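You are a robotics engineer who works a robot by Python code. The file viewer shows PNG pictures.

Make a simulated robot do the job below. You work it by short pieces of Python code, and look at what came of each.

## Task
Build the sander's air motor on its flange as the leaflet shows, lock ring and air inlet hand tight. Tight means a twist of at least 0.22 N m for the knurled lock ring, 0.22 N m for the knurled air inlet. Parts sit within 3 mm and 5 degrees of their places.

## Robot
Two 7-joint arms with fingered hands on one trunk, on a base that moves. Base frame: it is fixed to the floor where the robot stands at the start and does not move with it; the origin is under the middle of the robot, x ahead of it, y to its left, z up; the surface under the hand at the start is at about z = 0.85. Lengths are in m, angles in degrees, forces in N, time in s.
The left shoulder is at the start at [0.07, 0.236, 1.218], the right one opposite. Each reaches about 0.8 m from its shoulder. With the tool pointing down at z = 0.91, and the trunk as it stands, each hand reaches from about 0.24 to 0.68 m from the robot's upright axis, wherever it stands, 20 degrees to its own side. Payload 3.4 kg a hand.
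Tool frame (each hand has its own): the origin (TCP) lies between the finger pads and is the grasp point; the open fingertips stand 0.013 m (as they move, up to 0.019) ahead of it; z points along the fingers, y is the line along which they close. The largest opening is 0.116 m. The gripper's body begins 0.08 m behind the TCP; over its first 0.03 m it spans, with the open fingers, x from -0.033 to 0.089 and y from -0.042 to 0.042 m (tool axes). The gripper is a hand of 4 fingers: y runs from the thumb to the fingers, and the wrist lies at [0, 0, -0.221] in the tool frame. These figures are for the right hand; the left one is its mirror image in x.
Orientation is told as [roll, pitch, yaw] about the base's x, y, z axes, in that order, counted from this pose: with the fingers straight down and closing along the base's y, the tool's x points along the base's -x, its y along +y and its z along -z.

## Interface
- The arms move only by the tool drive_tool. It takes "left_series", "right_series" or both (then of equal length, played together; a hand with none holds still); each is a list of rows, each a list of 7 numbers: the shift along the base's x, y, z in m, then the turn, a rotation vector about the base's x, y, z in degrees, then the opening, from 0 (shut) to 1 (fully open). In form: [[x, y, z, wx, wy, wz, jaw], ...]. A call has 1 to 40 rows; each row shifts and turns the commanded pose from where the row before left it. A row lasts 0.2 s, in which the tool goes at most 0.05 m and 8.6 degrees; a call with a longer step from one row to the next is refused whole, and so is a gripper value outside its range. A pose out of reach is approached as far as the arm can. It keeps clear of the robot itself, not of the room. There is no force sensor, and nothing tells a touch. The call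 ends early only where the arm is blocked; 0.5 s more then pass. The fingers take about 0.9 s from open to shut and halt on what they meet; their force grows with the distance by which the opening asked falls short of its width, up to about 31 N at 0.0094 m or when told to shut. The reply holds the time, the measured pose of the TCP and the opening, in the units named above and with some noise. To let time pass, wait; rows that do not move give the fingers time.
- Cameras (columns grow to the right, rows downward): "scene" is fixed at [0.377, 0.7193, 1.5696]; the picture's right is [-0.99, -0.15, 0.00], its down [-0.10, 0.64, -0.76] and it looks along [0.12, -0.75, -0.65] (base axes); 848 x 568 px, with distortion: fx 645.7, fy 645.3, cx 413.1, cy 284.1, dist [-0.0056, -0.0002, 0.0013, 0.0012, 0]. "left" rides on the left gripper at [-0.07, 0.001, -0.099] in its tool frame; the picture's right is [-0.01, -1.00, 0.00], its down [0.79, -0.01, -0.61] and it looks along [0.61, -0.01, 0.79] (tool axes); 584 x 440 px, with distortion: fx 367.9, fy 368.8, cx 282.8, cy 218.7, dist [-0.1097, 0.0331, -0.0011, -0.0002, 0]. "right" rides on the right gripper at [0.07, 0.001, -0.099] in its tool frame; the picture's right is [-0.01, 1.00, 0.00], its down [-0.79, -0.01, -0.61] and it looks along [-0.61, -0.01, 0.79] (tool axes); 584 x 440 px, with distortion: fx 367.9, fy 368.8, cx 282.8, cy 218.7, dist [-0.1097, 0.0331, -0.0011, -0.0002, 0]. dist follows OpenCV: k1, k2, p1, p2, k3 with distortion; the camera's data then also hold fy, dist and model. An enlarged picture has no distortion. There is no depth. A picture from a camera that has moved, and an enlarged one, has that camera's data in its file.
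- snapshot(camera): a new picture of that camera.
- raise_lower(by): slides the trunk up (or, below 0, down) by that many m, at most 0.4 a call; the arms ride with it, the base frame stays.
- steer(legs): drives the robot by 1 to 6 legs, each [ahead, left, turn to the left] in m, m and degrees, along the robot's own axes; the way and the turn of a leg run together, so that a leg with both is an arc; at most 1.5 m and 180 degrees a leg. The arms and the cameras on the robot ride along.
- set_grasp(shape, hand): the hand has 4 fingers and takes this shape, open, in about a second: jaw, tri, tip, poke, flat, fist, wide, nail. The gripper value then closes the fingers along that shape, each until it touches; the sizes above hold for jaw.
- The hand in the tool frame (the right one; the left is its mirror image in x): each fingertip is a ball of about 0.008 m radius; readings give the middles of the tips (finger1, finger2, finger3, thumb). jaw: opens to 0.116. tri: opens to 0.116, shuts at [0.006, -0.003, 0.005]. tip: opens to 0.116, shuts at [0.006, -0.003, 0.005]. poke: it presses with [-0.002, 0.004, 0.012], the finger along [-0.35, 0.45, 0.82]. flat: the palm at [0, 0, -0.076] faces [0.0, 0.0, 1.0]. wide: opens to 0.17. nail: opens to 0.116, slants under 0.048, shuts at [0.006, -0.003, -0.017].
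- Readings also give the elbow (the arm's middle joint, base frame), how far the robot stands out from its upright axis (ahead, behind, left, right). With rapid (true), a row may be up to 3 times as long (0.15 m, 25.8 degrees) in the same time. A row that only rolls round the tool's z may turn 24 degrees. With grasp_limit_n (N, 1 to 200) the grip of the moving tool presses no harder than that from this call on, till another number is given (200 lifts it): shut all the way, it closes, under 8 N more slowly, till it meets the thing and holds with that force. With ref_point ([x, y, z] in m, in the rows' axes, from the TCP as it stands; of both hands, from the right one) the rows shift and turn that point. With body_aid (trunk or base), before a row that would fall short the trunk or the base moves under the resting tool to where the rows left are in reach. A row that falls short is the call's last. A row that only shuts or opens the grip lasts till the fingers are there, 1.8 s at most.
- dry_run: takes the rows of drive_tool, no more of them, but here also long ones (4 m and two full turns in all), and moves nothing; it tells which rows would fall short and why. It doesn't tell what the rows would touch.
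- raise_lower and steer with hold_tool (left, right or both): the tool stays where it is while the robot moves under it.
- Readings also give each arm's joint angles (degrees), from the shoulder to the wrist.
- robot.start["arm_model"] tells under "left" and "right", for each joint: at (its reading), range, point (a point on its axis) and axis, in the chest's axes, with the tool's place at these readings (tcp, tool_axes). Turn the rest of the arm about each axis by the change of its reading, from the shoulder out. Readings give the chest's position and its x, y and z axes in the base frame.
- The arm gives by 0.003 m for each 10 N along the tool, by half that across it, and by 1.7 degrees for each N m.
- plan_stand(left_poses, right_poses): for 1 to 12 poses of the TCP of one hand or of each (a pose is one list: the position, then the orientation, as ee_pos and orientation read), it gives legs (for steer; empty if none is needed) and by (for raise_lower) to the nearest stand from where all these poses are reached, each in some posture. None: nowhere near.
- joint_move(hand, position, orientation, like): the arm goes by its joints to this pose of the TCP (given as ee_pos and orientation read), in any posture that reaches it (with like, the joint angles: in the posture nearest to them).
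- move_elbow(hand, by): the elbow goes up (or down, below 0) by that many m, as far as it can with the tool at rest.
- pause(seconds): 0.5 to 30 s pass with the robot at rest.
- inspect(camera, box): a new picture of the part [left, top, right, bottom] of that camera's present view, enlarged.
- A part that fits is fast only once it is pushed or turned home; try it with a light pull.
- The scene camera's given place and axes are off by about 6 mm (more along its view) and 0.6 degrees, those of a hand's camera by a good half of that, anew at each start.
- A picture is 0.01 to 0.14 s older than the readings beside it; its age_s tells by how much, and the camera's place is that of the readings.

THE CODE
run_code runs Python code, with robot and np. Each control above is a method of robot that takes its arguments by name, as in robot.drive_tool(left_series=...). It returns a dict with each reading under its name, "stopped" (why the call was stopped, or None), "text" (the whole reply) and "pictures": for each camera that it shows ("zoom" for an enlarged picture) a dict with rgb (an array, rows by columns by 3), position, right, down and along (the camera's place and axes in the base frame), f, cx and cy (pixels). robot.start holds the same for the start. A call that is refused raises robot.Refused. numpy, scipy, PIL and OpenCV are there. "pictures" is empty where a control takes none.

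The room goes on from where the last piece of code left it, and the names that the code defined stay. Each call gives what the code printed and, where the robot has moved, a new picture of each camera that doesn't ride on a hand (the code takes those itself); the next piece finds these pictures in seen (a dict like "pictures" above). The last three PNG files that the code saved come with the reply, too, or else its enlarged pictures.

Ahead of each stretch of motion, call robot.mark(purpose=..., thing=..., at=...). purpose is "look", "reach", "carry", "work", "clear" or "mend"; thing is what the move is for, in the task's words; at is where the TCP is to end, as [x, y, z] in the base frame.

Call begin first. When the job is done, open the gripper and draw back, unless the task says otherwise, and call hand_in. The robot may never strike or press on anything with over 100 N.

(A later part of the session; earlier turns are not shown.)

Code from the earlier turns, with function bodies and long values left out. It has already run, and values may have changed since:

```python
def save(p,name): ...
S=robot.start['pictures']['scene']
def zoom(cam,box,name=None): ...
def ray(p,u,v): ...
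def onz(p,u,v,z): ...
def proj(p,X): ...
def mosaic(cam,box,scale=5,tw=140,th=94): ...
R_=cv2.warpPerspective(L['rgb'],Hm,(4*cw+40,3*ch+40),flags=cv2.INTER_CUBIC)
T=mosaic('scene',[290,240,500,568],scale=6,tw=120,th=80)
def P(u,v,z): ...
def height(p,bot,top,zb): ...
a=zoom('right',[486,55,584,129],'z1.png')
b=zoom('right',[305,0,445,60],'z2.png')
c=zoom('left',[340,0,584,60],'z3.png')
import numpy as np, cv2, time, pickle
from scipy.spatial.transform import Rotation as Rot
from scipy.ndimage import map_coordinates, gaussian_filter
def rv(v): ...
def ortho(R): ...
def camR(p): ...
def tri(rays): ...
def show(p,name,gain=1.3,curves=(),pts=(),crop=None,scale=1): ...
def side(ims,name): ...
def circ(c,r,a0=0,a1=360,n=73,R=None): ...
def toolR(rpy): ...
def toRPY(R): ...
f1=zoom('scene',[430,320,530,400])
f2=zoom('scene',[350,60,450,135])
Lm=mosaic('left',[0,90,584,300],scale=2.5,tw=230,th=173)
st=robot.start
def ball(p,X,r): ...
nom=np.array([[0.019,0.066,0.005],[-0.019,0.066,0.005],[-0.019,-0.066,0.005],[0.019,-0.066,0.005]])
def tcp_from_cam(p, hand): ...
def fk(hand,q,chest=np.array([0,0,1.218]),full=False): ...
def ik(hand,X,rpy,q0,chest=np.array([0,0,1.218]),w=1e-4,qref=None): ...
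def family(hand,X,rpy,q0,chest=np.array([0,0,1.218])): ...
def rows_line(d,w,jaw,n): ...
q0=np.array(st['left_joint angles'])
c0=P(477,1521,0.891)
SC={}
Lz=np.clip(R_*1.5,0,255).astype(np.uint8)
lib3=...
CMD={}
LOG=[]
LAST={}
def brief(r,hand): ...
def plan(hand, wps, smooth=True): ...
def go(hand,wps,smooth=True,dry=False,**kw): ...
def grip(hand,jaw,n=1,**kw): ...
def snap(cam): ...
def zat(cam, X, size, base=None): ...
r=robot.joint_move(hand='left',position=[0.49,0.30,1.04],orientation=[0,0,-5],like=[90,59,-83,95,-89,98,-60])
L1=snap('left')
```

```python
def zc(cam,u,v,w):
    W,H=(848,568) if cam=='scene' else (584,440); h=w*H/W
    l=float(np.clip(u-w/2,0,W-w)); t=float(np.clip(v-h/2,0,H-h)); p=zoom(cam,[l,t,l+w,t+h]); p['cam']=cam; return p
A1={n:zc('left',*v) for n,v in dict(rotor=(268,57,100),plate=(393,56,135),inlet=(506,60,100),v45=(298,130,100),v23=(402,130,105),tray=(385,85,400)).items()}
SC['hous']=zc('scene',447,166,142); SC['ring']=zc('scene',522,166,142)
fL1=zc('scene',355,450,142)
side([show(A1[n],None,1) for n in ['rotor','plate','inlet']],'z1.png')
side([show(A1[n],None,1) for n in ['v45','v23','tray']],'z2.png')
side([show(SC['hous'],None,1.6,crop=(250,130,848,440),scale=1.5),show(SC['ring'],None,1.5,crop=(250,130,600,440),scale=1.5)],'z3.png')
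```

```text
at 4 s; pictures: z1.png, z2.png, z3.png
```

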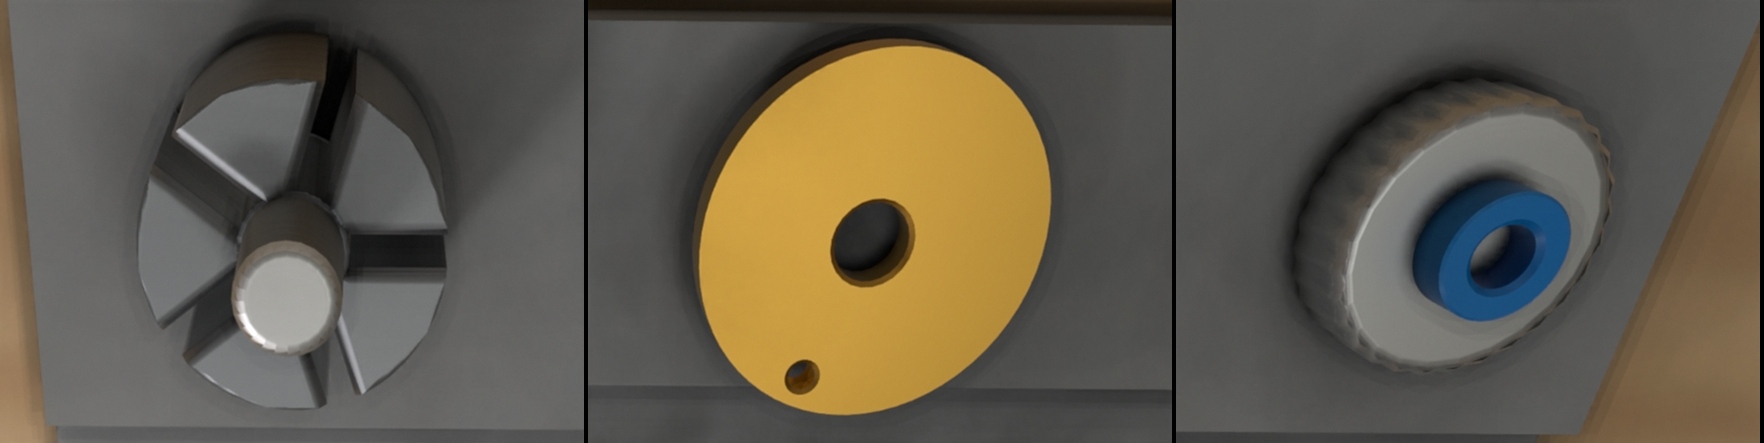

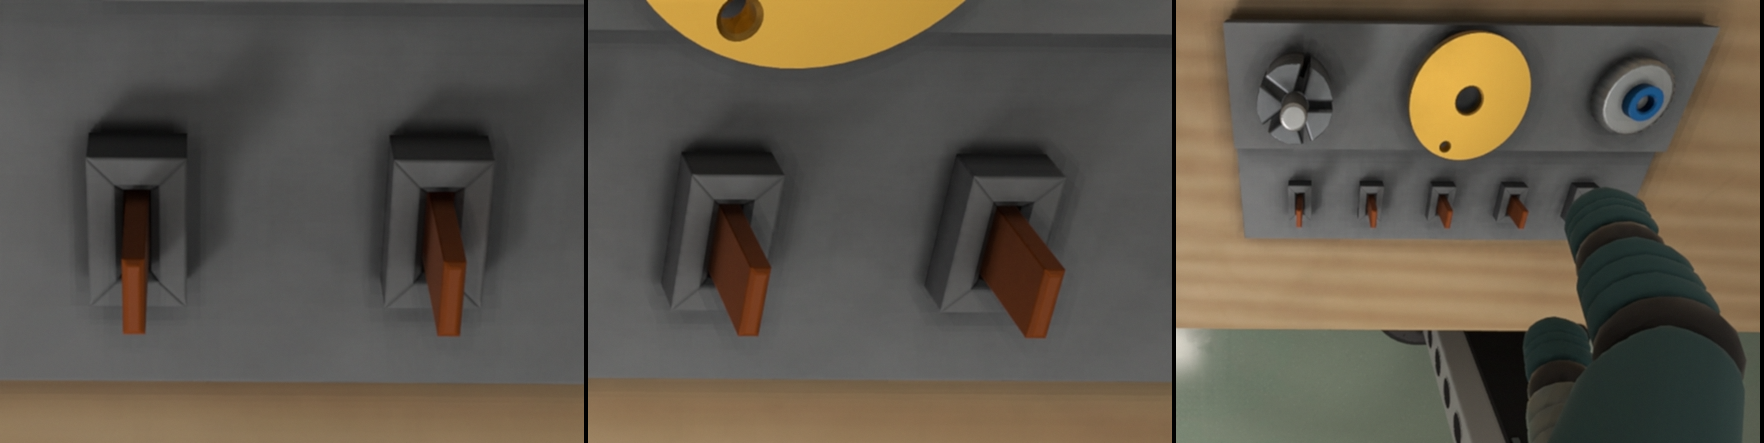

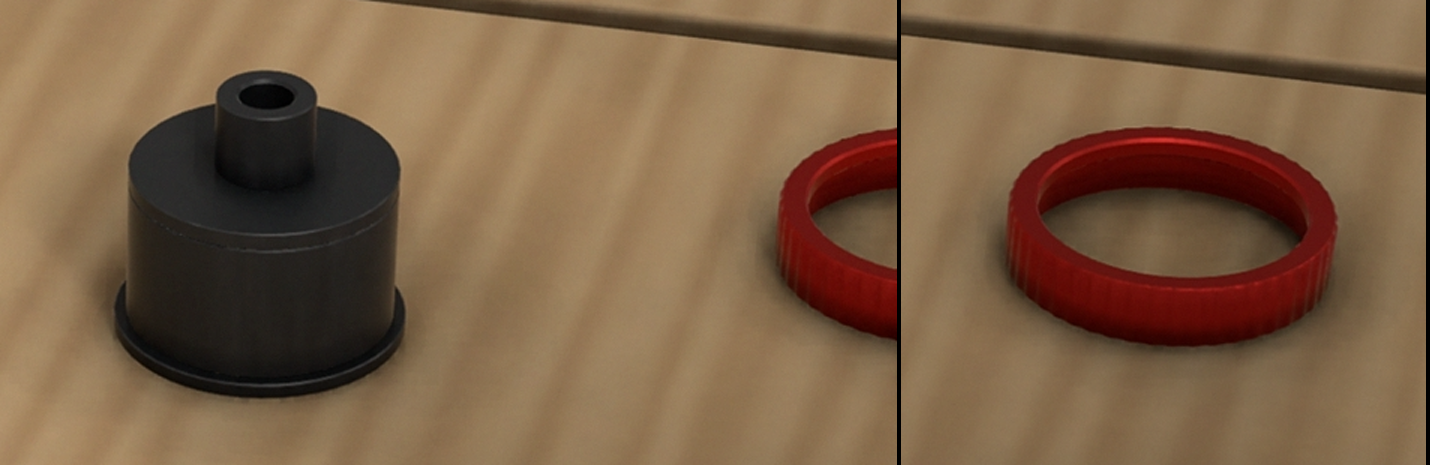

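```python
lib4=r'''
class Rec(dict):
    used=None
    def __getitem__(s,k):
        if s.used is not None: s.used.add(k)
        return dict.__getitem__(s,k)
V=Rec(); PRI={}; OBS={}
def par(n,val,sig=None,mean=None):
    V[n]=np.atleast_1d(np.array(val,float)).copy()
    PRI[n]=((V[n].copy() if mean is None else np.atleast_1d(np.array(mean,float))),np.ones(len(V[n]))*(0.03 if sig is None else np.array(sig)))
def tag(p,cam,stn):
    p['cam']=cam;p['st']=stn;p['R']=camR(p);p['o']=np.array(p['position'],float)
    if cam!='scene' and 'st_'+stn not in V: par('st_'+stn,np.zeros(6),[.0007]*3+[np.radians(.1)]*3)
    return p
def campose(p):
    m=V['m_'+p['cam']]; R=p['R']@rv(m[3:]); o=p['o']+p['R']@m[:3]
    if p['cam']!='scene':
        s=V['st_'+p['st']]; Q=rv(s[3:]); t=p['o']+p['R']@np.array([0,-0.005,0.121]); R=Q@R; o=t+Q@(o-t)+s[:3]
    return o,R
def cal(p):
    o,R=campose(p); q=dict(p); q.update(position=o,right=R[:,0],down=R[:,1],along=R[:,2]); return q
def pj(p,X):
    o,R=campose(p); c=(np.atleast_2d(X)-o)@R; return c[:,:2]/c[:,2:]*p['f']+[p['cx'],p['cy']]
def dirs(p,uv):
    o,R=campose(p); uv=np.atleast_2d(uv); return o,np.c_[(uv-[p['cx'],p['cy']])/p['f'],np.ones(len(uv))]@R.T
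def oz(p,u,v,z):
    o,d=dirs(p,[u,v]); d=d[0]; return o+d*(z-o[2])/d[2]
def addpt(n,p,uv,fn,sig=1.0):
    uv=np.array(uv,float); OBS[n]=dict(p=p,kind='pt',pts=uv[None],fn=fn,res=lambda:(pj(p,fn())[0]-uv),w=1/sig)
def res_circ(p,pts,g):
    c,r=g[0],g[1]; Rc=g[2] if len(g)>2 else np.eye(3)
    o,R=campose(p); Hm=R.T@np.c_[Rc[:,0],Rc[:,1],c-o]; Hi=np.linalg.inv(Hm)
    x=np.c_[(pts-[p['cx'],p['cy']])/p['f'],np.ones(len(pts))]; q=x@Hi.T; xy=q[:,:2]/q[:,2:]; rho=np.linalg.norm(xy,axis=1); n=xy/rho[:,None]
    gr=(n@Hi[:2,:2]-rho[:,None]*Hi[2,:2])/q[:,2:]
    return (rho-r)/np.linalg.norm(gr,axis=1)*p['f']
def res_line(p,pts,g):
    a,b=pj(p,np.array([g[0],g[1]])); t=(b-a)/np.linalg.norm(b-a); return (pts-a)@np.array([-t[1],t[0]])
def sil(p,A,B,r,s):
    o,R=campose(p); A=np.array(A,float);B=np.array(B,float); ax=(B-A)/np.linalg.norm(B-A); w=o-A; w=w-ax*(w@ax); D=np.linalg.norm(w); w/=D
    n=w*(r/D)+s*np.cross(ax,w)*np.sqrt(1-(r/D)**2); return A+r*n,B+r*n
def track(p,C,Nn,rad,pol=0,ch=None,thr=1.5,sm=1.0,prox=0.4):
    key=('_sm',sm)
    if key not in p: p[key]=gaussian_filter(p['rgb'].astype(np.float32),(sm,sm,0))
    im=p[key]; s=np.arange(-rad-1,rad+1.01,0.25); Tn=np.c_[Nn[:,1],-Nn[:,0]]; pr=0
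    for k in(-1.5,0,1.5):
        xy=(C+k*Tn)[:,None]+s[None,:,None]*Nn[:,None]
        pr=pr+np.stack([map_coordinates(im[...,c],[xy[...,1],xy[...,0]],order=1,mode='nearest') for c in range(3)],-1)/3
    g=(pr[:,4:]-pr[:,:-4]); s=s[2:-2]
    if pol: m=pol*(g@(np.ones(3)/3**.5 if ch is None else np.array(ch)/np.linalg.norm(ch)))
    else: m=np.linalg.norm(g,axis=2)
    out=[]; H,W=im.shape[:2]
    for i in range(len(C)):
        if not(rad<C[i,0]<W-rad and rad<C[i,1]<H-rad): continue
        mi=m[i]; pk=np.where((mi[1:-1]>=mi[:-2])&(mi[1:-1]>mi[2:])&(mi[1:-1]>thr))[0]+1
        if not len(pk): continue
        j=pk[np.argmax(mi[pk]*(1-prox*(s[pk]/rad)**2))]; a,b=max(j-3,0),min(j+4,len(s)); w=np.clip(mi[a:b]-0.7*mi[j],0,None)
        out.append(C[i]+Nn[i]*(w@s[a:b]/w.sum()))
    return np.array(out).reshape(-1,2)
def addcirc(n,p,fn,arcs=((0,360),),rad=5,sig=0.4,step=3,**kw):
    g=fn(); Rc=g[2] if len(g)>2 else None; P_=[]
    for a0,a1 in arcs:
        k=max(int(abs(a1-a0)/step),2); C=pj(p,circ(g[0],g[1],a0,a1,k,Rc)); Tn=pj(p,circ(g[0],g[1],a0+.1,a1+.1,k,Rc))-C; O=pj(p,circ(g[0],g[1]*1.01,a0,a1,k,Rc))-C
        Nn=np.c_[-Tn[:,1],Tn[:,0]]; Nn/=np.linalg.norm(Nn,axis=1)[:,None]; Nn*=np.sign((Nn*O).sum(1))[:,None]; P_.append(track(p,C,Nn,rad,**kw))
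    pts=np.vstack(P_)
    if len(pts)<3: OBS.pop(n,None); return
    OBS[n]=dict(p=p,kind='circ',pts=pts,fn=fn,res=lambda:res_circ(p,pts,fn()),w=1/sig*min(1,np.sqrt(8/len(pts))))
def addline(n,p,fn,segs=((0.08,0.92),),rad=4,sig=0.4,k=20,**kw):
    g=fn(); A,B=np.array(g[0]),np.array(g[1]); t=np.concatenate([np.linspace(a,b,k) for a,b in segs]); C=pj(p,A+t[:,None]*(B-A)); d=C[-1]-C[0]; d/=np.linalg.norm(d)
    pts=track(p,C,np.tile([-d[1],d[0]],(len(C),1)),rad,**kw)
    if len(pts)<3: OBS.pop(n,None); return
    OBS[n]=dict(p=p,kind='line',pts=pts,fn=fn,res=lambda:res_line(p,pts,fn()),w=1/sig*min(1,np.sqrt(3/len(pts))))
def addres(n,fn): OBS[n]=dict(p=None,kind='free',res=fn,w=1.0)
COV={}
def solve(free=None,it=8,verbose=False,only=None):
    deps={}
    for n,o in OBS.items():
        if only is not None and not any(n.startswith(s) for s in only): continue
        V.used=set(); o['res'](); deps[n]=V.used; V.used=None
    names=[k for k in V if (free is None or k in free) and any(k in d for d in deps.values())]; ix={}; N=0
    for k in names: ix[k]=slice(N,N+len(V[k])); N+=len(V[k])
    for i in range(it):
        A=np.zeros((N,N));b=np.zeros(N)
        for k in names:
            mu,sg=PRI[k]; A[ix[k],ix[k]]+=np.diag(1/sg**2); b[ix[k]]+=(V[k]-mu)/sg**2
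        for n,d in deps.items():
            o=OBS[n]; ks=[k for k in d if k in ix]
            if not ks: continue
            r=np.atleast_1d(o['res']()); cols=[];idx=[]
            for k in ks:
                v=V[k]
                for j in range(len(v)):
                    v[j]+=1e-6; cols.append((np.atleast_1d(o['res']())-r)/1e-6); v[j]-=1e-6; idx.append(ix[k].start+j)
            w=np.ones(len(r))*o['w']
            if o['kind'] in('circ','line'):
                c=max(0.5,1.5*np.median(np.abs(r))); w=w/np.sqrt(1+(r/c)**2)/np.sqrt(1+(r/(3*c))**2)
            J=np.array(cols).T*w[:,None]; A[np.ix_(idx,idx)]+=J.T@J; b[idx]+=J.T@(r*w)
        dx=-np.linalg.solve(A,b)
        for k in names: V[k]+=dx[ix[k]]
        if np.abs(dx).max()<3e-6: break
    C=np.linalg.inv(A)
    for k in names: COV[k]=np.sqrt(np.diag(C)[ix[k]])
def rep(pre='',lim=0):
    s=[]
    for n,o in OBS.items():
        if not n.startswith(pre): continue
        r=np.atleast_1d(o['res']()); m=np.median(np.abs(r))
        if m>=lim: s.append(f"{n}:{np.round(r,1)}" if o['kind'] in('pt','free') else f"{n}:n{len(r)} {np.median(r):+.2f}/{m:.2f}")
    print('; '.join(s))
def pv(*ks):
    for k in ks: print(k,np.round(V[k]*1e3,2),'+-',np.round(COV.get(k,V[k]*0)*1e3,2))
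def over(p,name=None,gain=1.3,extra=(),**kw):
    cs=[pj(p,e) for e in extra];ps=[]
    for o in OBS.values():
        if o['p'] is p:
            g=o['fn'](); ps.append(o['pts'])
            if o['kind']=='circ': cs.append(pj(p,circ(g[0],g[1],R=g[2] if len(g)>2 else None)))
            elif o['kind']=='line': cs.append(pj(p,np.array([g[0],g[1]])))
            else: u=pj(p,g)[0]; cs+= [np.array([u-[4,0],u+[4,0]]),np.array([u-[0,4],u+[0,4]])]
    return show(p,name,gain,curves=cs,pts=ps,**kw)
def RZ(a): return rv([0,0,a])
MT={'left':np.array([-0.07,0.001,-0.099]),'right':np.array([0.07,0.001,-0.099])}
MR={'left':ortho(np.array([[-0.0089,0.7945,0.6072],[-1,-0.0075,-0.005],[0.0,-0.6072,0.7945]])),'right':ortho(np.array([[-0.0089,-0.7945,-0.6072],[1,-0.0075,-0.005],[0.0,-0.6072,0.7945]]))}
def tool(p):
    # true tool pose at the station of hand picture p
    h=p['cam']; Rt=p['R']@MR[h].T; X=p['o']-Rt@MT[h]; s=V['st_'+p['st']]; Q=rv(s[3:]); t=p['o']+p['R']@np.array([0,-0.005,0.121])
    return t+Q@(X-t)+s[:3],Q@Rt
def tp(p,x):
    X,R=tool(p); return X+R@np.array(x,float)
'''
open('lib.py','a').write(lib4); exec(lib4)
par('m_scene',np.zeros(6),[.005,.005,.008]+[np.radians(.6)]*3)
for h in('left','right'): par('m_'+h,np.zeros(6),[.002,.002,.004]+[np.radians(.35)]*3)
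for p in list(SC.values())+[T,f1,f2,fL1]: tag(p,'scene','S')
zRa,zRb,zLc=tag(a,'right','R0'),tag(b,'right','R0'),tag(c,'left','L0'); tag(Lm,'left','L0')
for p in A1.values(): tag(p,'left','L1')
zRm=tag(zc('right',215,237,100),'right','R0')
Rm=tag(mosaic('right',[0,90,584,300],scale=2.5,tw=230,th=173),'right','R0')
par('zt',0.85,0.01)
par('cylh',[0.615,0.125,0.879]); addpt('p_cylh_S',T,(145,772),lambda:V['cylh']); addpt('p_cylh_R',zRa,(207,327),lambda:V['cylh'])
par('scr1',[0.51,-0.015,0.862]); addpt('p_s1_S',T,(660,487),lambda:V['scr1']); addpt('p_s1_R',zRb,(491,126),lambda:V['scr1'])
par('scr2',[0.51,-0.115]); addpt('p_s2_S',T,(748,254),lambda:np.r_[V['scr2'],V['scr1'][2]],2); addpt('p_s2_R',zRb,(94,94),lambda:np.r_[V['scr2'],V['scr1'][2]])
par('plh',[0.465,0.235,0.87]); addpt('p_plh_S',T,(685,1258),lambda:V['plh']); addpt('p_plh_L1',A1['plate'],(214,377),lambda:V['plh'])
par('plc',[0.485,0.225]); f_=lambda:np.r_[V['plc'],V['plh'][2]]; addpt('p_plc_S',T,(595.5,1207),f_); addpt('p_plc_L1',A1['plate'],(285,243),f_)
par('shaft',[0.49,0.31,0.905]); addpt('p_sh_S',T,(473,1462),lambda:V['shaft']); addpt('p_sh_L1',A1['rotor'],(287,299),lambda:V['shaft'])
par('blue',[0.48,0.145,0.88]); addpt('p_bl_S',T,(694,902),lambda:V['blue']); addpt('p_bl_L1',A1['inlet'],(331,257),lambda:V['blue'])
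par('vz',0.88)
for i,(uv,pp,uv2) in enumerate([((954,953),zLc,(205,23)),((916,1098),A1['v23'],(455,301)),((874.5,1252),A1['v23'],(166,300)),((829.5,1419),A1['v45'],(451,298)),((782,1600),A1['v45'],(134.5,297))]):
    par(f'v{i+1}',onz(T,*uv,0.88)[:2]); f_=lambda i=i:np.r_[V[f'v{i+1}'],V['vz']]
    addpt(f'p_v{i+1}_S',T,uv,f_,1.5); addpt(f'p_v{i+1}_L',pp,uv2,f_,1.5)
par('tc1',[0.386,0.12,0.854]); addpt('p_tc1_S',T,(1093,945),lambda:V['tc1'],1.5); addpt('p_tc1_L0',zLc,(244,101),lambda:V['tc1'])
par('tc2',[0.41,0.35]); f_=lambda:np.r_[V['tc2'],V['tc1'][2]]; addpt('p_tc2_S',T,(877,1881),f_,2); addpt('p_tc2_L1',A1['tray'],(70,238),f_)
par('tc3',[0.52,0.35,0.864]); addpt('p_tc3_S',T,(290,1720),lambda:V['tc3'],1.5); addpt('p_tc3_L1',A1['tray'],(50,23),lambda:V['tc3'])
par('tc4',[0.50,0.11]); f_=lambda:np.r_[V['tc4'],V['tc3'][2]]; addpt('p_tc4_S',T,(613,831),f_,1.5); addpt('p_tc4_L1',A1['tray'],(541,28),f_)
addpt('p_tc3b',T,(293,1756),lambda:np.r_[V['tc3'][:2],V['zt']],2)
# fingertips in the scene camera
addpt('f_L0a',f1,(266,386),lambda:tp(zLc,[-0.019,0.066,0.005]),8); addpt('f_L0b',f1,(580,423),lambda:tp(zLc,[0.019,0.066,0.005]),8)
addpt('f_R0a',f2,(1097-852,416),lambda:tp(zRa,[-0.019,0.066,0.005]),5); addpt('f_R0b',f2,(1297-852,430),lambda:tp(zRa,[0.019,0.066,0.005]),5)
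addpt('f_R0c',f2,(1228-852,130),lambda:tp(zRa,[-0.019,-0.066,0.005]),4); addpt('f_R0d',f2,(1408-852,141),lambda:tp(zRa,[0.019,-0.066,0.005]),4)
solve(); rep(); pv('m_scene','m_left','m_right','zt','st_L0','st_L1','st_R0','shaft','plh','plc','tc3','tc1','vz','blue','scr1','cylh')
side([over(fL1,extra=[circ(tp(A1['rotor'],x),0.008,R=fL1['R']) for x in nom]),over(zRm)],'z1.png')
show(Rm,'z2.png',curves=[ball(cal(Rm),tp(Rm,X),0.008) for X in nom])
```

```text
p_cylh_S:[0. 0.]; p_cylh_R:[0. 0.]; p_s1_S:[-0.1  0.1]; p_s1_R:[-0.1 -0.1]; p_s2_S:[-0.2 -0.5]; p_s2_R:[ 0.1 -0. ]; p_plh_S:[0.8 0.1]; p_plh_L1:[-0.1 -0.7]; p_plc_S:[-0.4 -0.6]; p_plc_L1:[-0.3  0.3]; p_sh_S:[-0.3  0.1]; p_sh_L1:[0.1 0.1]; p_bl_S:[ 1.  -1.7]; p_bl_L1:[-0.9 -0.7]; p_v1_S:[-1.3  2.6]; p_v1_L:[3.9 2.4]; p_v2_S:[-2.1  0.9]; p_v2_L:[0.7 1.5]; p_v3_S:[-1.3  1. ]; p_v3_L:[0.7 0.9]; p_v4_S:[-0.6  1.2]; p_v4_L:[0.7 0.3]; p_v5_S:[-0.3 -0. ]; p_v5_L:[0.  0.2]; p_tc1_S:[ 1.3 -1.4]; p_tc1_L0:[-1.  -1.1]; p_tc2_S:[ 1.7 -0.4]; p_tc2_L1:[-0.6 -1.4]; p_tc3_S:[-0.3 -0.3]; p_tc3_L1:[-0.7 -0.6]; p_tc4_S:[-0.   1.3]; p_tc4_L1:[0.8 0.2]; p_tc3b:[ 2.  -0.3]; f_L0a:[-2.4 -3.3]; f_L0b:[ 8.  -2.6]; f_R0a:[-3.1 -2.2]; f_R0b:[ 1.6 -2.1]; f_R0c:[-2.3  1.4]; f_R0d:[2.4 1.7]
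m_scene [-1.   -2.98 -2.15  9.71 -4.66 -0.14] +- [2.43 2.17 3.34 2.84 3.45 3.67]
m_left [ 1.68  2.59 -1.42 -2.34  6.2  -0.51] +- [1.61 1.55 1.62 4.14 4.18 2.74]
m_right [ 0.01 -0.78 -1.69  3.32 -0.2   0.6 ] +- [1.97 1.71 2.45 4.65 5.67 4.3 ]
zt [850.76] +- [2.91]
st_L0 [ 0.37 -0.69 -0.08 -1.71 -0.46 -0.33] +- [0.61 0.61 0.67 1.6  1.65 1.71]
st_L1 [-0.2   0.8   0.01  1.38  0.28  0.45] +- [0.63 0.61 0.68 1.62 1.67 1.66]
st_R0 [-0.25 -0.03 -0.01 -0.35  0.21  0.02] +- [0.67 0.69 0.68 1.7  1.73 1.67]
shaft [498.44 306.26 914.17] +- [1.38 1.74 2.34]
plh [469.76 231.48 883.24] +- [1.44 1.87 2.53]
plc [491.26 221.46] +- [1.42 1.87]
tc3 [530.97 337.24 864.38] +- [1.58 1.84 2.76]
tc1 [392.26 109.09 856.38] +- [1.65 2.49 2.84]
vz [887.36] +- [2.49]
blue [483.96 135.86 886.05] +- [1.4  2.18 2.64]
scr1 [520.17 -20.76 866.29] +- [1.67 2.75 2.83]
cylh [621.97 113.52 882.09] +- [1.89 2.66 3.1 ]
at 4 s; pictures: z1.png, z2.png
```

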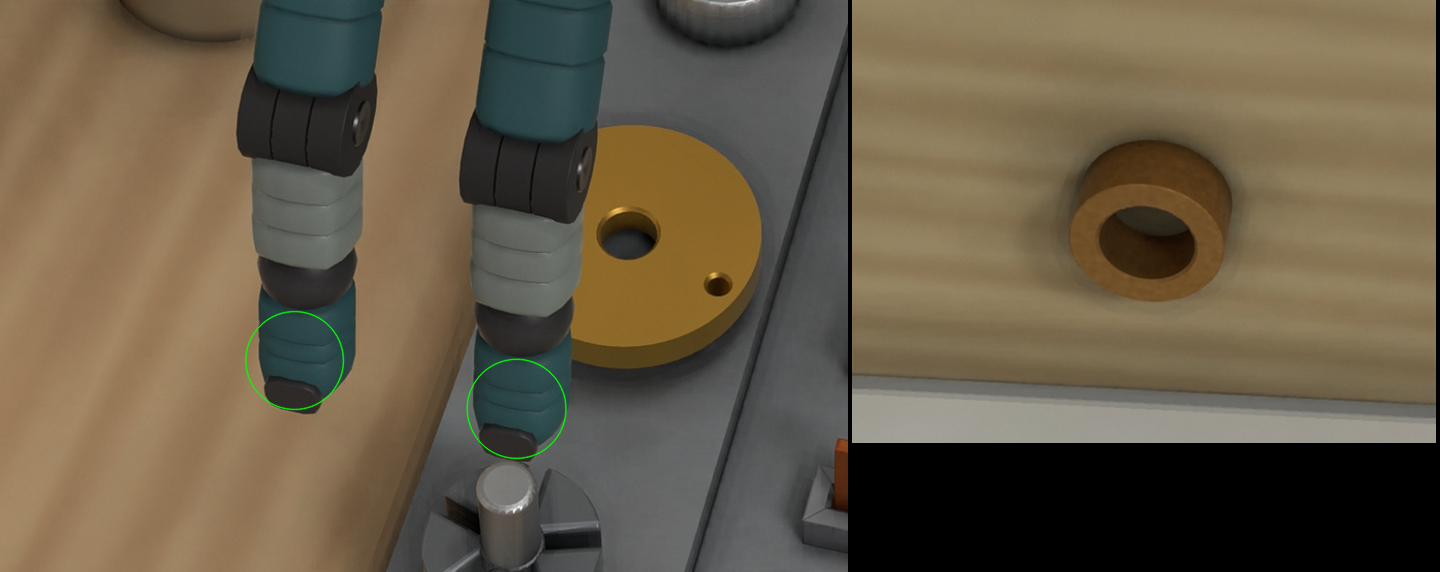

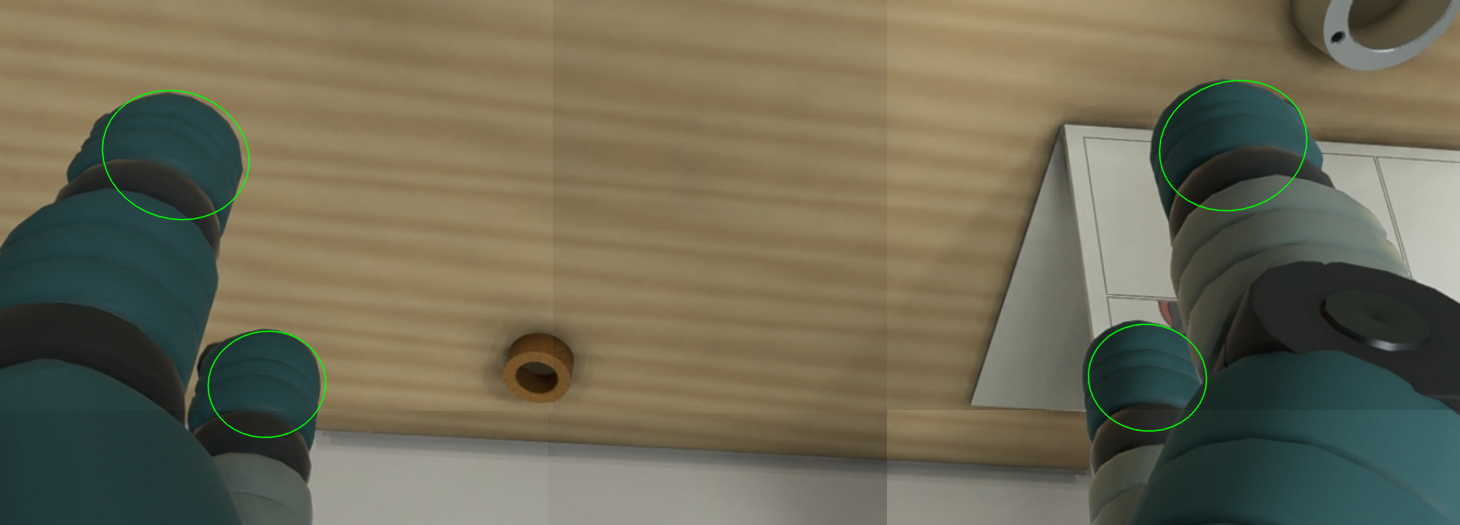

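```python
par('dr',[0.0,0.0],0.0005)
def addball(n,p,uv,x,k,sig=0.0004):
    def f():
        o,d=dirs(p,uv); d=d[0]/np.linalg.norm(d[0]); return np.array([(np.linalg.norm(np.cross(tp(p,x)-o,d))-0.008-V['dr'][k])/sig])
    addres(n,f)
for i,(x,t,inn) in enumerate([([.019,.066,.005],(178,61),(254,128)),([-.019,.066,.005],(268,304),(324,358)),([.019,-.066,.005],(1247,73),(1168,137)),([-.019,-.066,.005],(1152,312),(1091,368))]):
    addball(f'bL{i}t',Lm,t,x,0); addball(f'bL{i}i',Lm,inn,x,1)
for i,(x,t,inn) in enumerate([([-.019,-.066,.005],(165,93),(243,165)),([.019,-.066,.005],(266,329),(321,385)),([-.019,.066,.005],(1228,80),(1151,143)),([.019,.066,.005],(1143,321),(1083,378))]):
    addball(f'bR{i}t',Rm,t,x,0); addball(f'bR{i}i',Rm,inn,x,1)
addpt('f_L1a',fL1,(303,361),lambda:tp(A1['rotor'],[-0.019,0.066,0.005]),6); addpt('f_L1b',fL1,(520,408),lambda:tp(A1['rotor'],[0.019,0.066,0.005]),6)
solve()
# plate
par('plR',0.0283,0.002); par('plr',0.0067,0.002); par('plt',0.007,0.003)
ftop=lambda:(np.r_[V['plc'],V['plh'][2]],V['plR'][0]); fin=lambda:(np.r_[V['plc'],V['plh'][2]],V['plr'][0]); fbot=lambda:(np.r_[V['plc'],V['plh'][2]-V['plt'][0]],V['plR'][0])
# cylinder
par('cyc',oz(T,178,841,V['cylh'][2])[:2]); par('cyR',0.0283,0.002); par('cyi',oz(T,183,849,V['cylh'][2])[:2]); par('cyr',0.0218,0.002)
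ctop=lambda:(np.r_[V['cyc'],V['cylh'][2]],V['cyR'][0]); cin=lambda:(np.r_[V['cyi'],V['cylh'][2]],V['cyr'][0]); cbot=lambda:(np.r_[V['cyc'],V['zt']],V['cyR'][0])
# flange
par('fl',oz(T,886,266,0.90)); par('flR',0.035,0.002); par('flr',0.0066,0.002)
fltop=lambda:(V['fl'],V['flR'][0]); flin=lambda:(V['fl'],V['flr'][0])
o_,d_=dirs(zRb,[362,58]); print(d_)
for z in (0.895,0.90,0.905,0.91):
    c_=oz(T,886,266,z); print(z,c_,np.linalg.norm(oz(zRb,362,58,z)-c_),np.linalg.norm(oz(T,752,270,z)-c_))
for it,rad in enumerate((8,4,3)):
    for n,p in(('S',SC['plate']),('L1',A1['plate'])):
        addcirc('pl_top_'+n,p,ftop,rad=rad,pol=-1); addcirc('pl_in_'+n,p,fin,rad=3,step=8,arcs=((0,360),) if n=='L1' else((0,180),),pol=1)
    addcirc('pl_bot_S',SC['plate'],fbot,arcs=((30,160),),rad=rad,pol=-1,ch=(1,0,-1))
    for n,p in(('S',SC['cyl']),('R0',zRa)):
        addcirc('cy_top_'+n,p,ctop,rad=rad,pol=1,ch=(1,0,-1.2)); 
    addcirc('cy_in_S',SC['cyl'],cin,rad=rad,pol=-1,ch=(1,0,-1.2),arcs=((20,170),)); addcirc('cy_in_R0',zRa,cin,rad=rad,pol=1,arcs=((170,310),))
    addcirc('cy_bot_S',SC['cyl'],cbot,rad=rad,arcs=((30,170),),pol=-1)
    solve()
rep(lim=0.3); pv('m_scene','m_left','m_right','zt','dr','plc','plh','plR','plr','plt','cyc','cyi','cyR','cyr','cylh')
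side([over(SC['plate'],crop=(270,150,580,450),scale=1.5),over(A1['plate'],gain=1),over(SC['cyl'],crop=(270,140,580,440),scale=1.5),over(zRa,gain=1.6)],'z1.png')
```

```text
[[ 0.062   0.319  -1.1867]]
0.895 [ 0.4685 -0.0861  0.895 ] 0.043160174655126164 0.036325398760139974
0.9 [ 0.4678 -0.0802  0.9   ] 0.03992690658507919 0.03605534206675402
0.905 [ 0.4671 -0.0742  0.905 ] 0.03784728339007482 0.035785285373368114
0.91 [ 0.4665 -0.0683  0.91  ] 0.03711573315894455 0.03551522867998211
p_cylh_S:[2.1 0.9]; p_cylh_R:[-0.1  1.9]; p_s1_S:[-2.3 -0.9]; p_s1_R:[ 0.2 -1.8]; p_s2_S:[-3.4  2.5]; p_s2_R:[-0.5 -0.6]; p_plh_S:[-0.5 -0.2]; p_plc_S:[-1.1  0. ]; p_plc_L1:[-0.6  0.3]; p_sh_S:[ 1.9 -0.9]; p_sh_L1:[-0.7 -0.9]; p_bl_S:[ 0.6 -1.1]; p_bl_L1:[-0.6 -0.4]; p_v1_S:[-0.6  2.6]; p_v1_L:[3.7 1.3]; p_v2_S:[-3.1  3.1]; p_v2_L:[2.  2.3]; p_v3_S:[-2.4  3. ]; p_v3_L:[2.  1.7]; p_v4_S:[-1.7  2.4]; p_v4_L:[1.5 0.9]; p_v5_S:[-1.  -0.5]; p_v5_L:[-0.1  0.8]; p_tc1_S:[ 1.3 -1.3]; p_tc1_L0:[-1.  -1.1]; p_tc2_S:[ 1.9 -0.6]; p_tc2_L1:[-0.7 -1.5]; p_tc3_S:[ 1.3 -0.1]; p_tc3_L1:[-1.8 -2.6]; p_tc3b:[ 3.7 -1. ]; f_L0a:[-9.7 -2.8]; f_L0b:[ 5.6 -1.7]; f_R0a:[-1.3 -7.2]; f_R0b:[ 5.  -8.2]; f_R0c:[ 1.5 -5.5]; f_R0d:[ 7.5 -6.3]; bL0t:[15.1]; bL0i:[-5.9]; bL1t:[-5.7]; bL1i:[14.4]; bL2t:[15.9]; bL2i:[-6.5]; bL3t:[-6.5]; bL3i:[15.5]; bR0t:[14.9]; bR0i:[-6.]; bR1t:[-4.9]; bR1i:[15.1]; bR2t:[13.7]; bR2i:[-3.8]; bR3t:[-5.1]; bR3i:[15.8]; f_L1a:[-27.2  -5.8]; f_L1b:[-19.5  -3.9]; pl_top_L1:n120 -0.21/0.55; cy_top_S:n120 +0.44/0.44; cy_top_R0:n108 -0.59/0.63; cy_bot_S:n46 -0.08/0.69
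m_scene [ 2.29 -2.9   5.8   8.37 -8.22  0.79] +- [1.44 1.56 2.08 1.9  1.85 1.74]
m_left [-2.41  6.09  8.6  15.24 21.59  2.21] +- [0.58 0.39 0.94 2.86 3.12 1.8 ]
m_right [-0.46  3.28 16.18 26.43  8.82  9.51] +- [0.49 0.4  1.19 2.93 2.9  1.99]
zt [852.61] +- [1.16]
dr [23.38 24.07] +- [0.14 0.15]
plc [490.64 222.57] +- [0.66 0.75]
plh [469.52 232.24 885.65] +- [0.68 0.76 1.13]
plR [28.41] +- [0.09]
plr [6.85] +- [0.03]
plt [7.86] +- [0.1]
cyc [608.27 131.01] +- [0.74 0.83]
cyi [606.56 133.42] +- [0.72 0.82]
cyR [28.52] +- [0.07]
cyr [21.74] +- [0.07]
cylh [621.25 111.58 879.37] +- [0.76 0.85 1.08]
at 4 s; pictures: none, as the robot has not moved
```

```python
for i,(x,t,inn) in enumerate([([-.019,.066,.005],(178,61),(254,128)),([.019,.066,.005],(268,304),(324,358)),([-.019,-.066,.005],(1247,73),(1168,137)),([.019,-.066,.005],(1152,312),(1091,368))]):
    addball(f'bL{i}t',Lm,t,x,0); addball(f'bL{i}i',Lm,inn,x,1)
for i,(x,t,inn) in enumerate([([.019,-.066,.005],(165,93),(243,165)),([-.019,-.066,.005],(266,329),(321,385)),([.019,.066,.005],(1228,80),(1151,143)),([-.019,.066,.005],(1143,321),(1083,378))]):
    addball(f'bR{i}t',Rm,t,x,0); addball(f'bR{i}i',Rm,inn,x,1)
solve(it=15)
def retrack0(rad):
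    for n,p in(('S',SC['plate']),('L1',A1['plate'])):
        addcirc('pl_top_'+n,p,ftop,rad=rad,pol=-1); addcirc('pl_in_'+n,p,fin,rad=3,step=8,arcs=((0,360),) if n=='L1' else((0,180),),pol=1)
    addcirc('pl_bot_S',SC['plate'],fbot,arcs=((30,160),),rad=rad,pol=-1,ch=(1,0,-1))
    for n,p in(('S',SC['cyl']),('R0',zRa)):
        addcirc('cy_top_'+n,p,ctop,rad=rad,pol=1,ch=(1,0,-1.2)); 
    addcirc('cy_in_S',SC['cyl'],cin,rad=rad,pol=-1,ch=(1,0,-1.2),arcs=((20,170),)); addcirc('cy_in_R0',zRa,cin,rad=rad,pol=1,arcs=((170,310),))
    addcirc('cy_bot_S',SC['cyl'],cbot,rad=rad,arcs=((30,170),),pol=-1)
retrack0(3); solve()
rep(lim=0.5); pv('m_scene','m_left','m_right','zt','dr','plc','plh','plR','plr','plt','cyc','cyi','cyR','cyr','cylh','shaft','st_L0','st_L1','st_R0')
side([over(SC['plate'],crop=(270,150,580,450),scale=1.2),over(A1['plate'],gain=1),over(SC['cyl'],crop=(270,140,580,440),scale=1.2),over(zRa,gain=1.6)],'z1.png')
```

```text
p_s2_S:[ 0.8 -1.7]; p_plc_S:[-1.  -0.2]; p_plc_L1:[-0.8  0.3]; p_bl_S:[ 0.5 -0.8]; p_v1_S:[-1.3  2.8]; p_v1_L:[4.1 2.4]; p_v2_S:[-2.8  1.4]; p_v2_L:[1.1 2.1]; p_v3_S:[-1.9  1.5]; p_v3_L:[1.1 1.3]; p_v4_S:[-1.1  1.7]; p_v4_L:[1.1 0.6]; p_tc1_S:[ 1.4 -1.6]; p_tc1_L0:[-1.2 -1.2]; p_tc2_S:[ 2.  -0.5]; p_tc2_L1:[-0.7 -1.6]; p_tc3_L1:[-1.8 -1.2]; p_tc4_S:[-0.1  1.5]; p_tc4_L1:[1.  0.3]; p_tc3b:[ 2.8 -1.7]; f_L0a:[-2.1 -0.8]; f_L0b:[ 6.  -1.5]; f_R0a:[-2.9  0.1]; f_R0b:[ 1.  -0.6]; f_R0c:[-2.8 -0. ]; f_R0d:[ 1.4 -0.5]; bL0t:[-0.8]; bL2t:[-0.8]; f_L1a:[ 1.3 -2.8]; f_L1b:[ 4.7 -2.4]; cy_bot_S:n46 +0.00/0.63
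m_scene [ 0.47 -7.45 -5.97  3.68 -7.36  3.98] +- [1.42 1.46 1.93 1.71 1.76 1.65]
m_left [-0.68  1.58 -2.05 -3.14  4.46 -1.03] +- [0.51 0.62 0.63 2.79 2.87 1.82]
m_right [ 1.67 -0.32 -2.43  1.71 -6.05  1.73] +- [0.46 0.61 0.67 2.67 2.56 1.92]
zt [852.82] +- [1.06]
dr [-0.5  -0.26] +- [0.38 0.25]
plc [492.57 224.94] +- [0.63 0.64]
plh [471.07 234.84 884.84] +- [0.65 0.66 1.07]
plR [28.85] +- [0.09]
plr [6.97] +- [0.03]
plt [7.94] +- [0.1]
cyc [611.07 133.17] +- [0.71 0.72]
cyi [609.25 135.66] +- [0.7  0.71]
cyR [28.98] +- [0.06]
cyr [22.08] +- [0.06]
cylh [624.59 113.64 879.98] +- [0.74 0.74 0.98]
shaft [499.77 309.14 915.63] +- [0.64 0.67 0.99]
st_L0 [ 0.41 -0.82  0.05 -1.47 -0.69 -0.22] +- [0.56 0.59 0.65 1.52 1.59 1.67]
st_L1 [-0.37  1.1   0.34  1.    0.57  0.27] +- [0.55 0.59 0.6  1.5  1.6  1.55]
st_R0 [-0.11 -0.19 -0.57 -0.54  0.19 -0.45] +- [0.63 0.68 0.62 1.61 1.68 1.56]
at 4 s; pictures: z1.png
```

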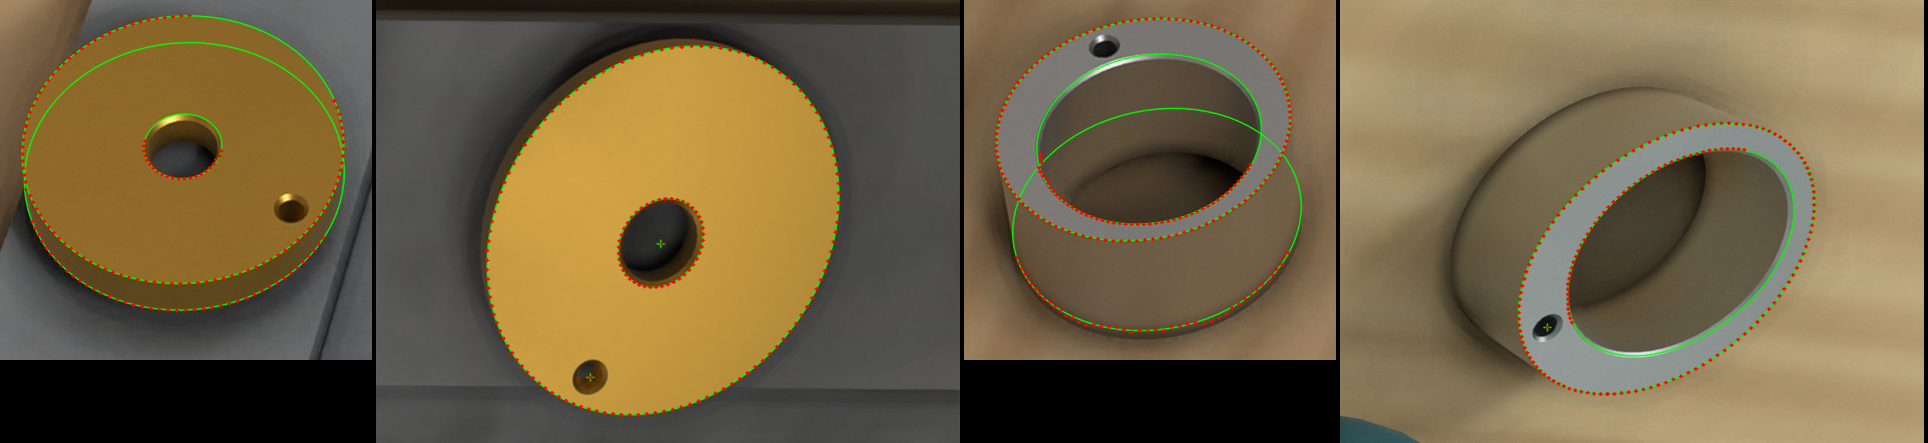

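```python
OBS.pop('cy_bot_S'); OBS.pop('p_v1_L'); solve(); V['zt'][0]=0.8505
addcirc('cy_bot_S',SC['cyl'],cbot,rad=3,arcs=((40,150),),pol=1); 
par('ro',[V['shaft'][0],V['shaft'][1],0.897]); par('roR',0.018,0.002); par('roA',np.radians(-95),0.3); par('sw',0.0027,0.001); par('shR',0.006,0.001)
def rtop(): return V['ro'],V['roR'][0]
def slotedge(k,s,C=None,A=None,w=None,dz=0):
    A=(V['roA'][0] if A is None else A)+k*2*np.pi/5; C=V['ro'] if C is None else C; w=V['sw'][0] if w is None else w
    return [C+RZ(A)@np.array([r,s*w,dz]) for r in(0.008,0.0172)]
for uv in [(566,1508),(509,1592)]: pass
par('fl',oz(T,886,266,0.905),0.03)
ex=[circ(V['ro'],0.018),circ(V['shaft'],0.005)]+[np.array(slotedge(k,s)) for k in range(5) for s in(-1,1)]
exf=[circ(V['fl'],0.036),circ(V['fl'],0.0068)]
print(tri([(lambda t:(t[0],t[1][0]/np.linalg.norm(t[1][0])))(dirs(p,uv)) for p,uv in((T,(566,1498)),(A1['rotor'],(321,407)))]))
side([over(SC['rotor'],extra=ex,crop=(300,150,550,450),scale=2,gain=1.6),over(A1['rotor'],extra=ex,crop=(100,0,500,443),scale=1.4),over(SC['flange'],extra=exf,crop=(280,80,600,420),scale=1.8)],'z1.png')
```

```text
(array([0.4831, 0.3059, 0.9011]), [0.0009498852583562388, 0.0009498852583560872])
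at 4 s; pictures: z1.png
```

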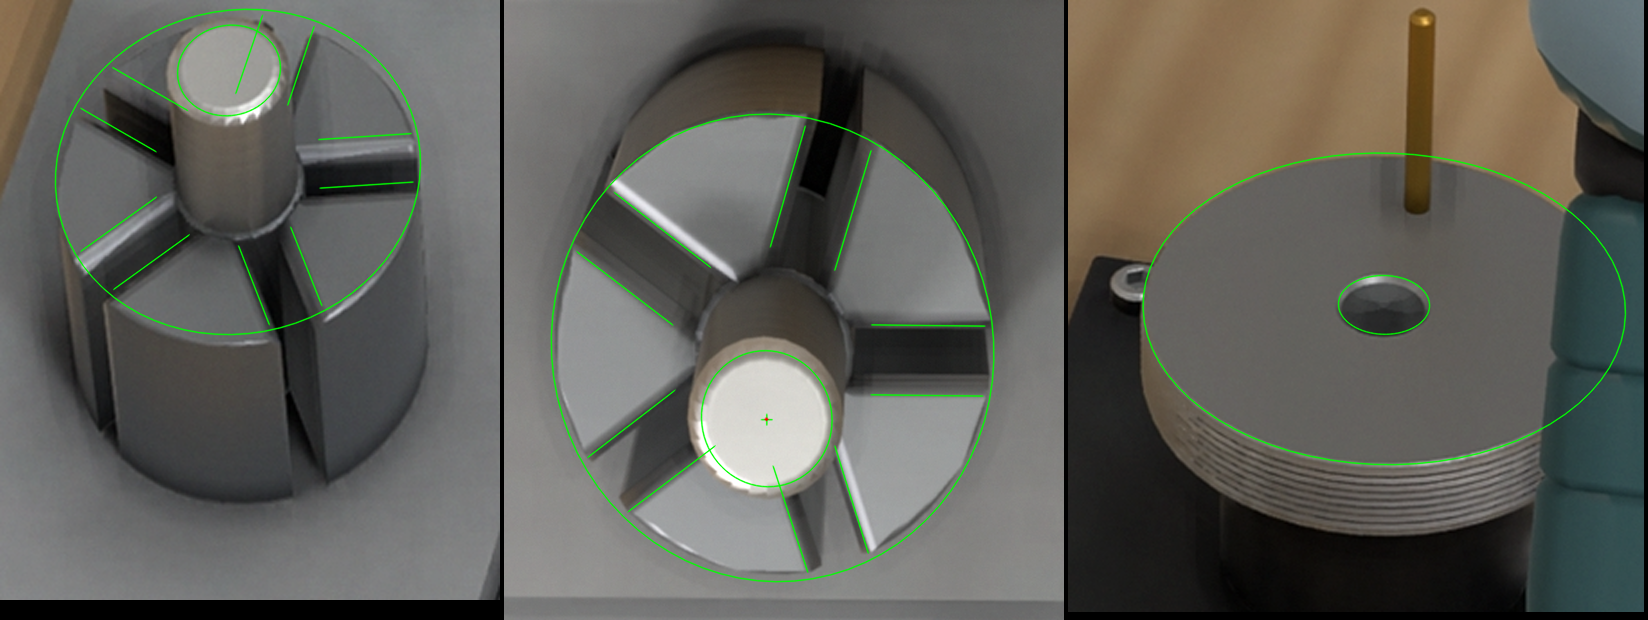

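```python
def mkst(hand,stn):
    b=snap(hand); STN[stn]=dict(base=b,cmd=[np.array(c) for c in CMD[hand]],read=dict(LAST)); tag(b,hand,stn); return b
STN={}
def zs(stn,X,size):
    b=STN[stn]['base']; return tag(zat(b['cam'],X,size,cal(b)),b['cam'],stn)
def zS(X,size=0.0): return tag(zat('scene',X,size,cal(tag(dict(S),'scene','S'))),'scene','S')
robot.mark(purpose='reach',thing='rotor',at=[0.4998,0.309,0.893])
r=go('left',[([0.4998,0.309,0.945],-5,0.5,0.035)])
b=mkst('left','L2'); print(tool(b)[0],toRPY(tool(b)[1]))
A2={'rotor':zs('L2',V['ro'],0.06),'plate':zs('L2',np.r_[V['plc'],0.885],0.1)}
side([show(b,None,1),over(A2['rotor'],extra=ex),over(A2['plate'],extra=[circ(*ftop())])],'z1.png')
```

```text
t 5.1 stop None left pos [0.4988, 0.3082, 0.9449] ori [-0.1, 0.1, -5.0] gap 0.0562 q [78.6, 59.4, -84.2, 94.2, -96.0, 86.4, -60.4]
   cmd [0.4998 0.309  0.945 ] [ 0.  0. -5.] 0.5 meas-cmd mm [-1.  -0.8 -0.1] tips [[-0.0188, 0.0363, 0.0047], [0.0196, 0.0352, 0.0048], [0.0195, -0.0358, 0.0049], [-0.0191, -0.0371, 0.0049]]
[0.5    0.3092 0.945 ] [-0.1369  0.1339 -5.0757]
at 5 s; pictures: scene, z1.png
```

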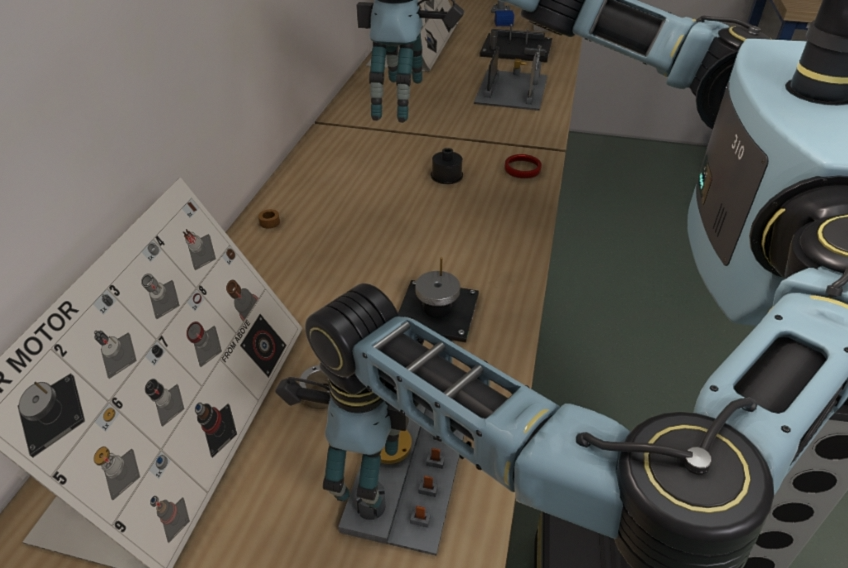

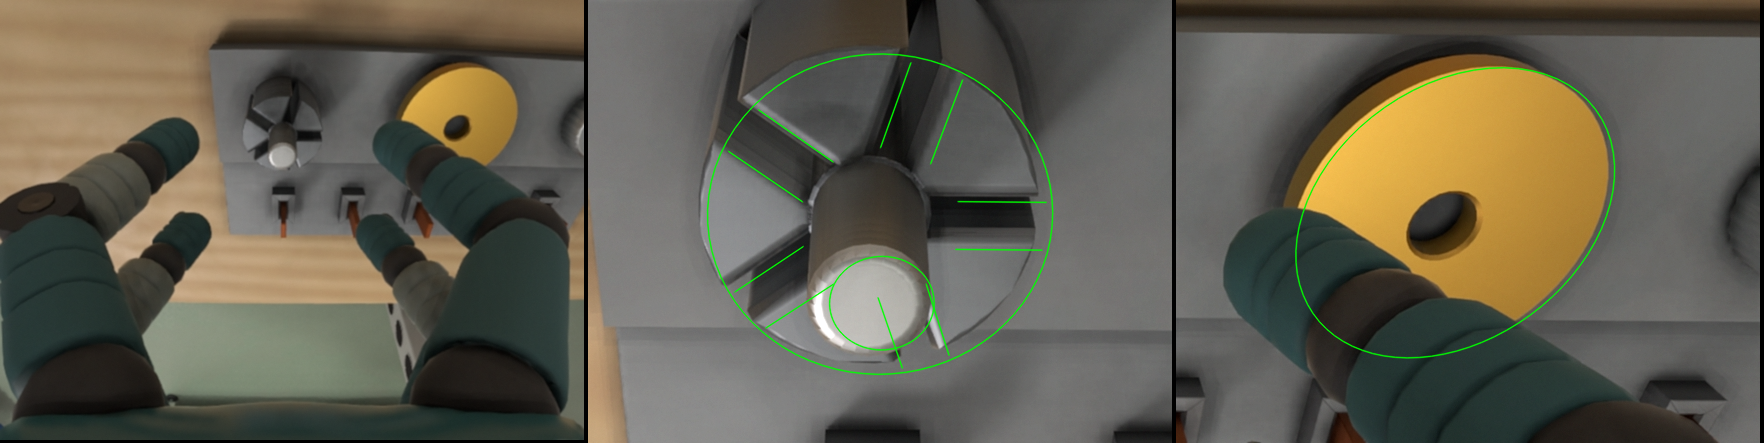

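```python
SC['flange2']=zS(V['fl']+[0,0,-0.005])
addpt('p_sh_L2',A2['rotor'],(868-588,300),lambda:V['shaft'],3); solve()
def rotor_obs(n,p,rad,C=None,A=None,arcs=None):
    C=C or (lambda:V['ro']); A=A or (lambda:V['roA'][0])
    for k in range(5):
        a0=np.degrees(A())+72*k
        if arcs is None or k in arcs: addcirc(f'{n}_a{k}',p,lambda:(C(),V['roR'][0]),arcs=((a0+14,a0+58),),rad=rad,sig=0.7,step=4,thr=1.0)
for it,rad in enumerate((7,4)):
    addcirc('pl_top_L2',A2['plate'],ftop,rad=rad,pol=-1,arcs=((-150,70),)); addcirc('pl_in_L2',A2['plate'],fin,rad=rad,step=8,pol=1)
    solve()
V['ro'][2]=0.8957
addcirc('fl_top_S',SC['flange2'],fltop,rad=4,arcs=((170,370),),pol=1,ch=(1,0,-1.2)); addcirc('fl_top_S2',SC['flange2'],fltop,rad=3,arcs=((50,130),),pol=1)
addcirc('fl_top_R0',zRb,fltop,rad=12,arcs=((-35,30),),pol=-1)
solve()
ex=[circ(V['ro'],0.0177),circ(V['shaft'],0.005)]+[np.array(slotedge(k,s)) for k in range(5) for s in(-1,1)]
pv('fl','flR','zt','shaft','st_L1','st_L2','m_left')
side([over(SC['flange2'],crop=(200,80,680,572),scale=1.3),over(A2['rotor'],extra=ex,crop=(80,0,500,443),scale=1.45),over(zRb,crop=(0,0,584,200))],'z1.png')
```

```text
fl [467.6  -67.31 908.56] +- [0.62 0.69 0.76]
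flR [35.23] +- [0.07]
zt [850.51] +- [0.95]
shaft [499.86 309.05 914.25] +- [0.53 0.51 0.84]
st_L1 [-0.2   0.94 -0.01  0.11  0.75  0.07] +- [0.45 0.47 0.47 1.47 1.56 1.47]
st_L2 [-0.21 -0.6   0.04  0.12 -0.36  0.16] +- [0.48 0.48 0.52 1.58 1.62 1.62]
m_left [-0.38  1.55 -2.08 -2.5   2.87 -2.12] +- [0.45 0.55 0.57 2.28 2.45 1.74]
at 5 s; pictures: z1.png
```

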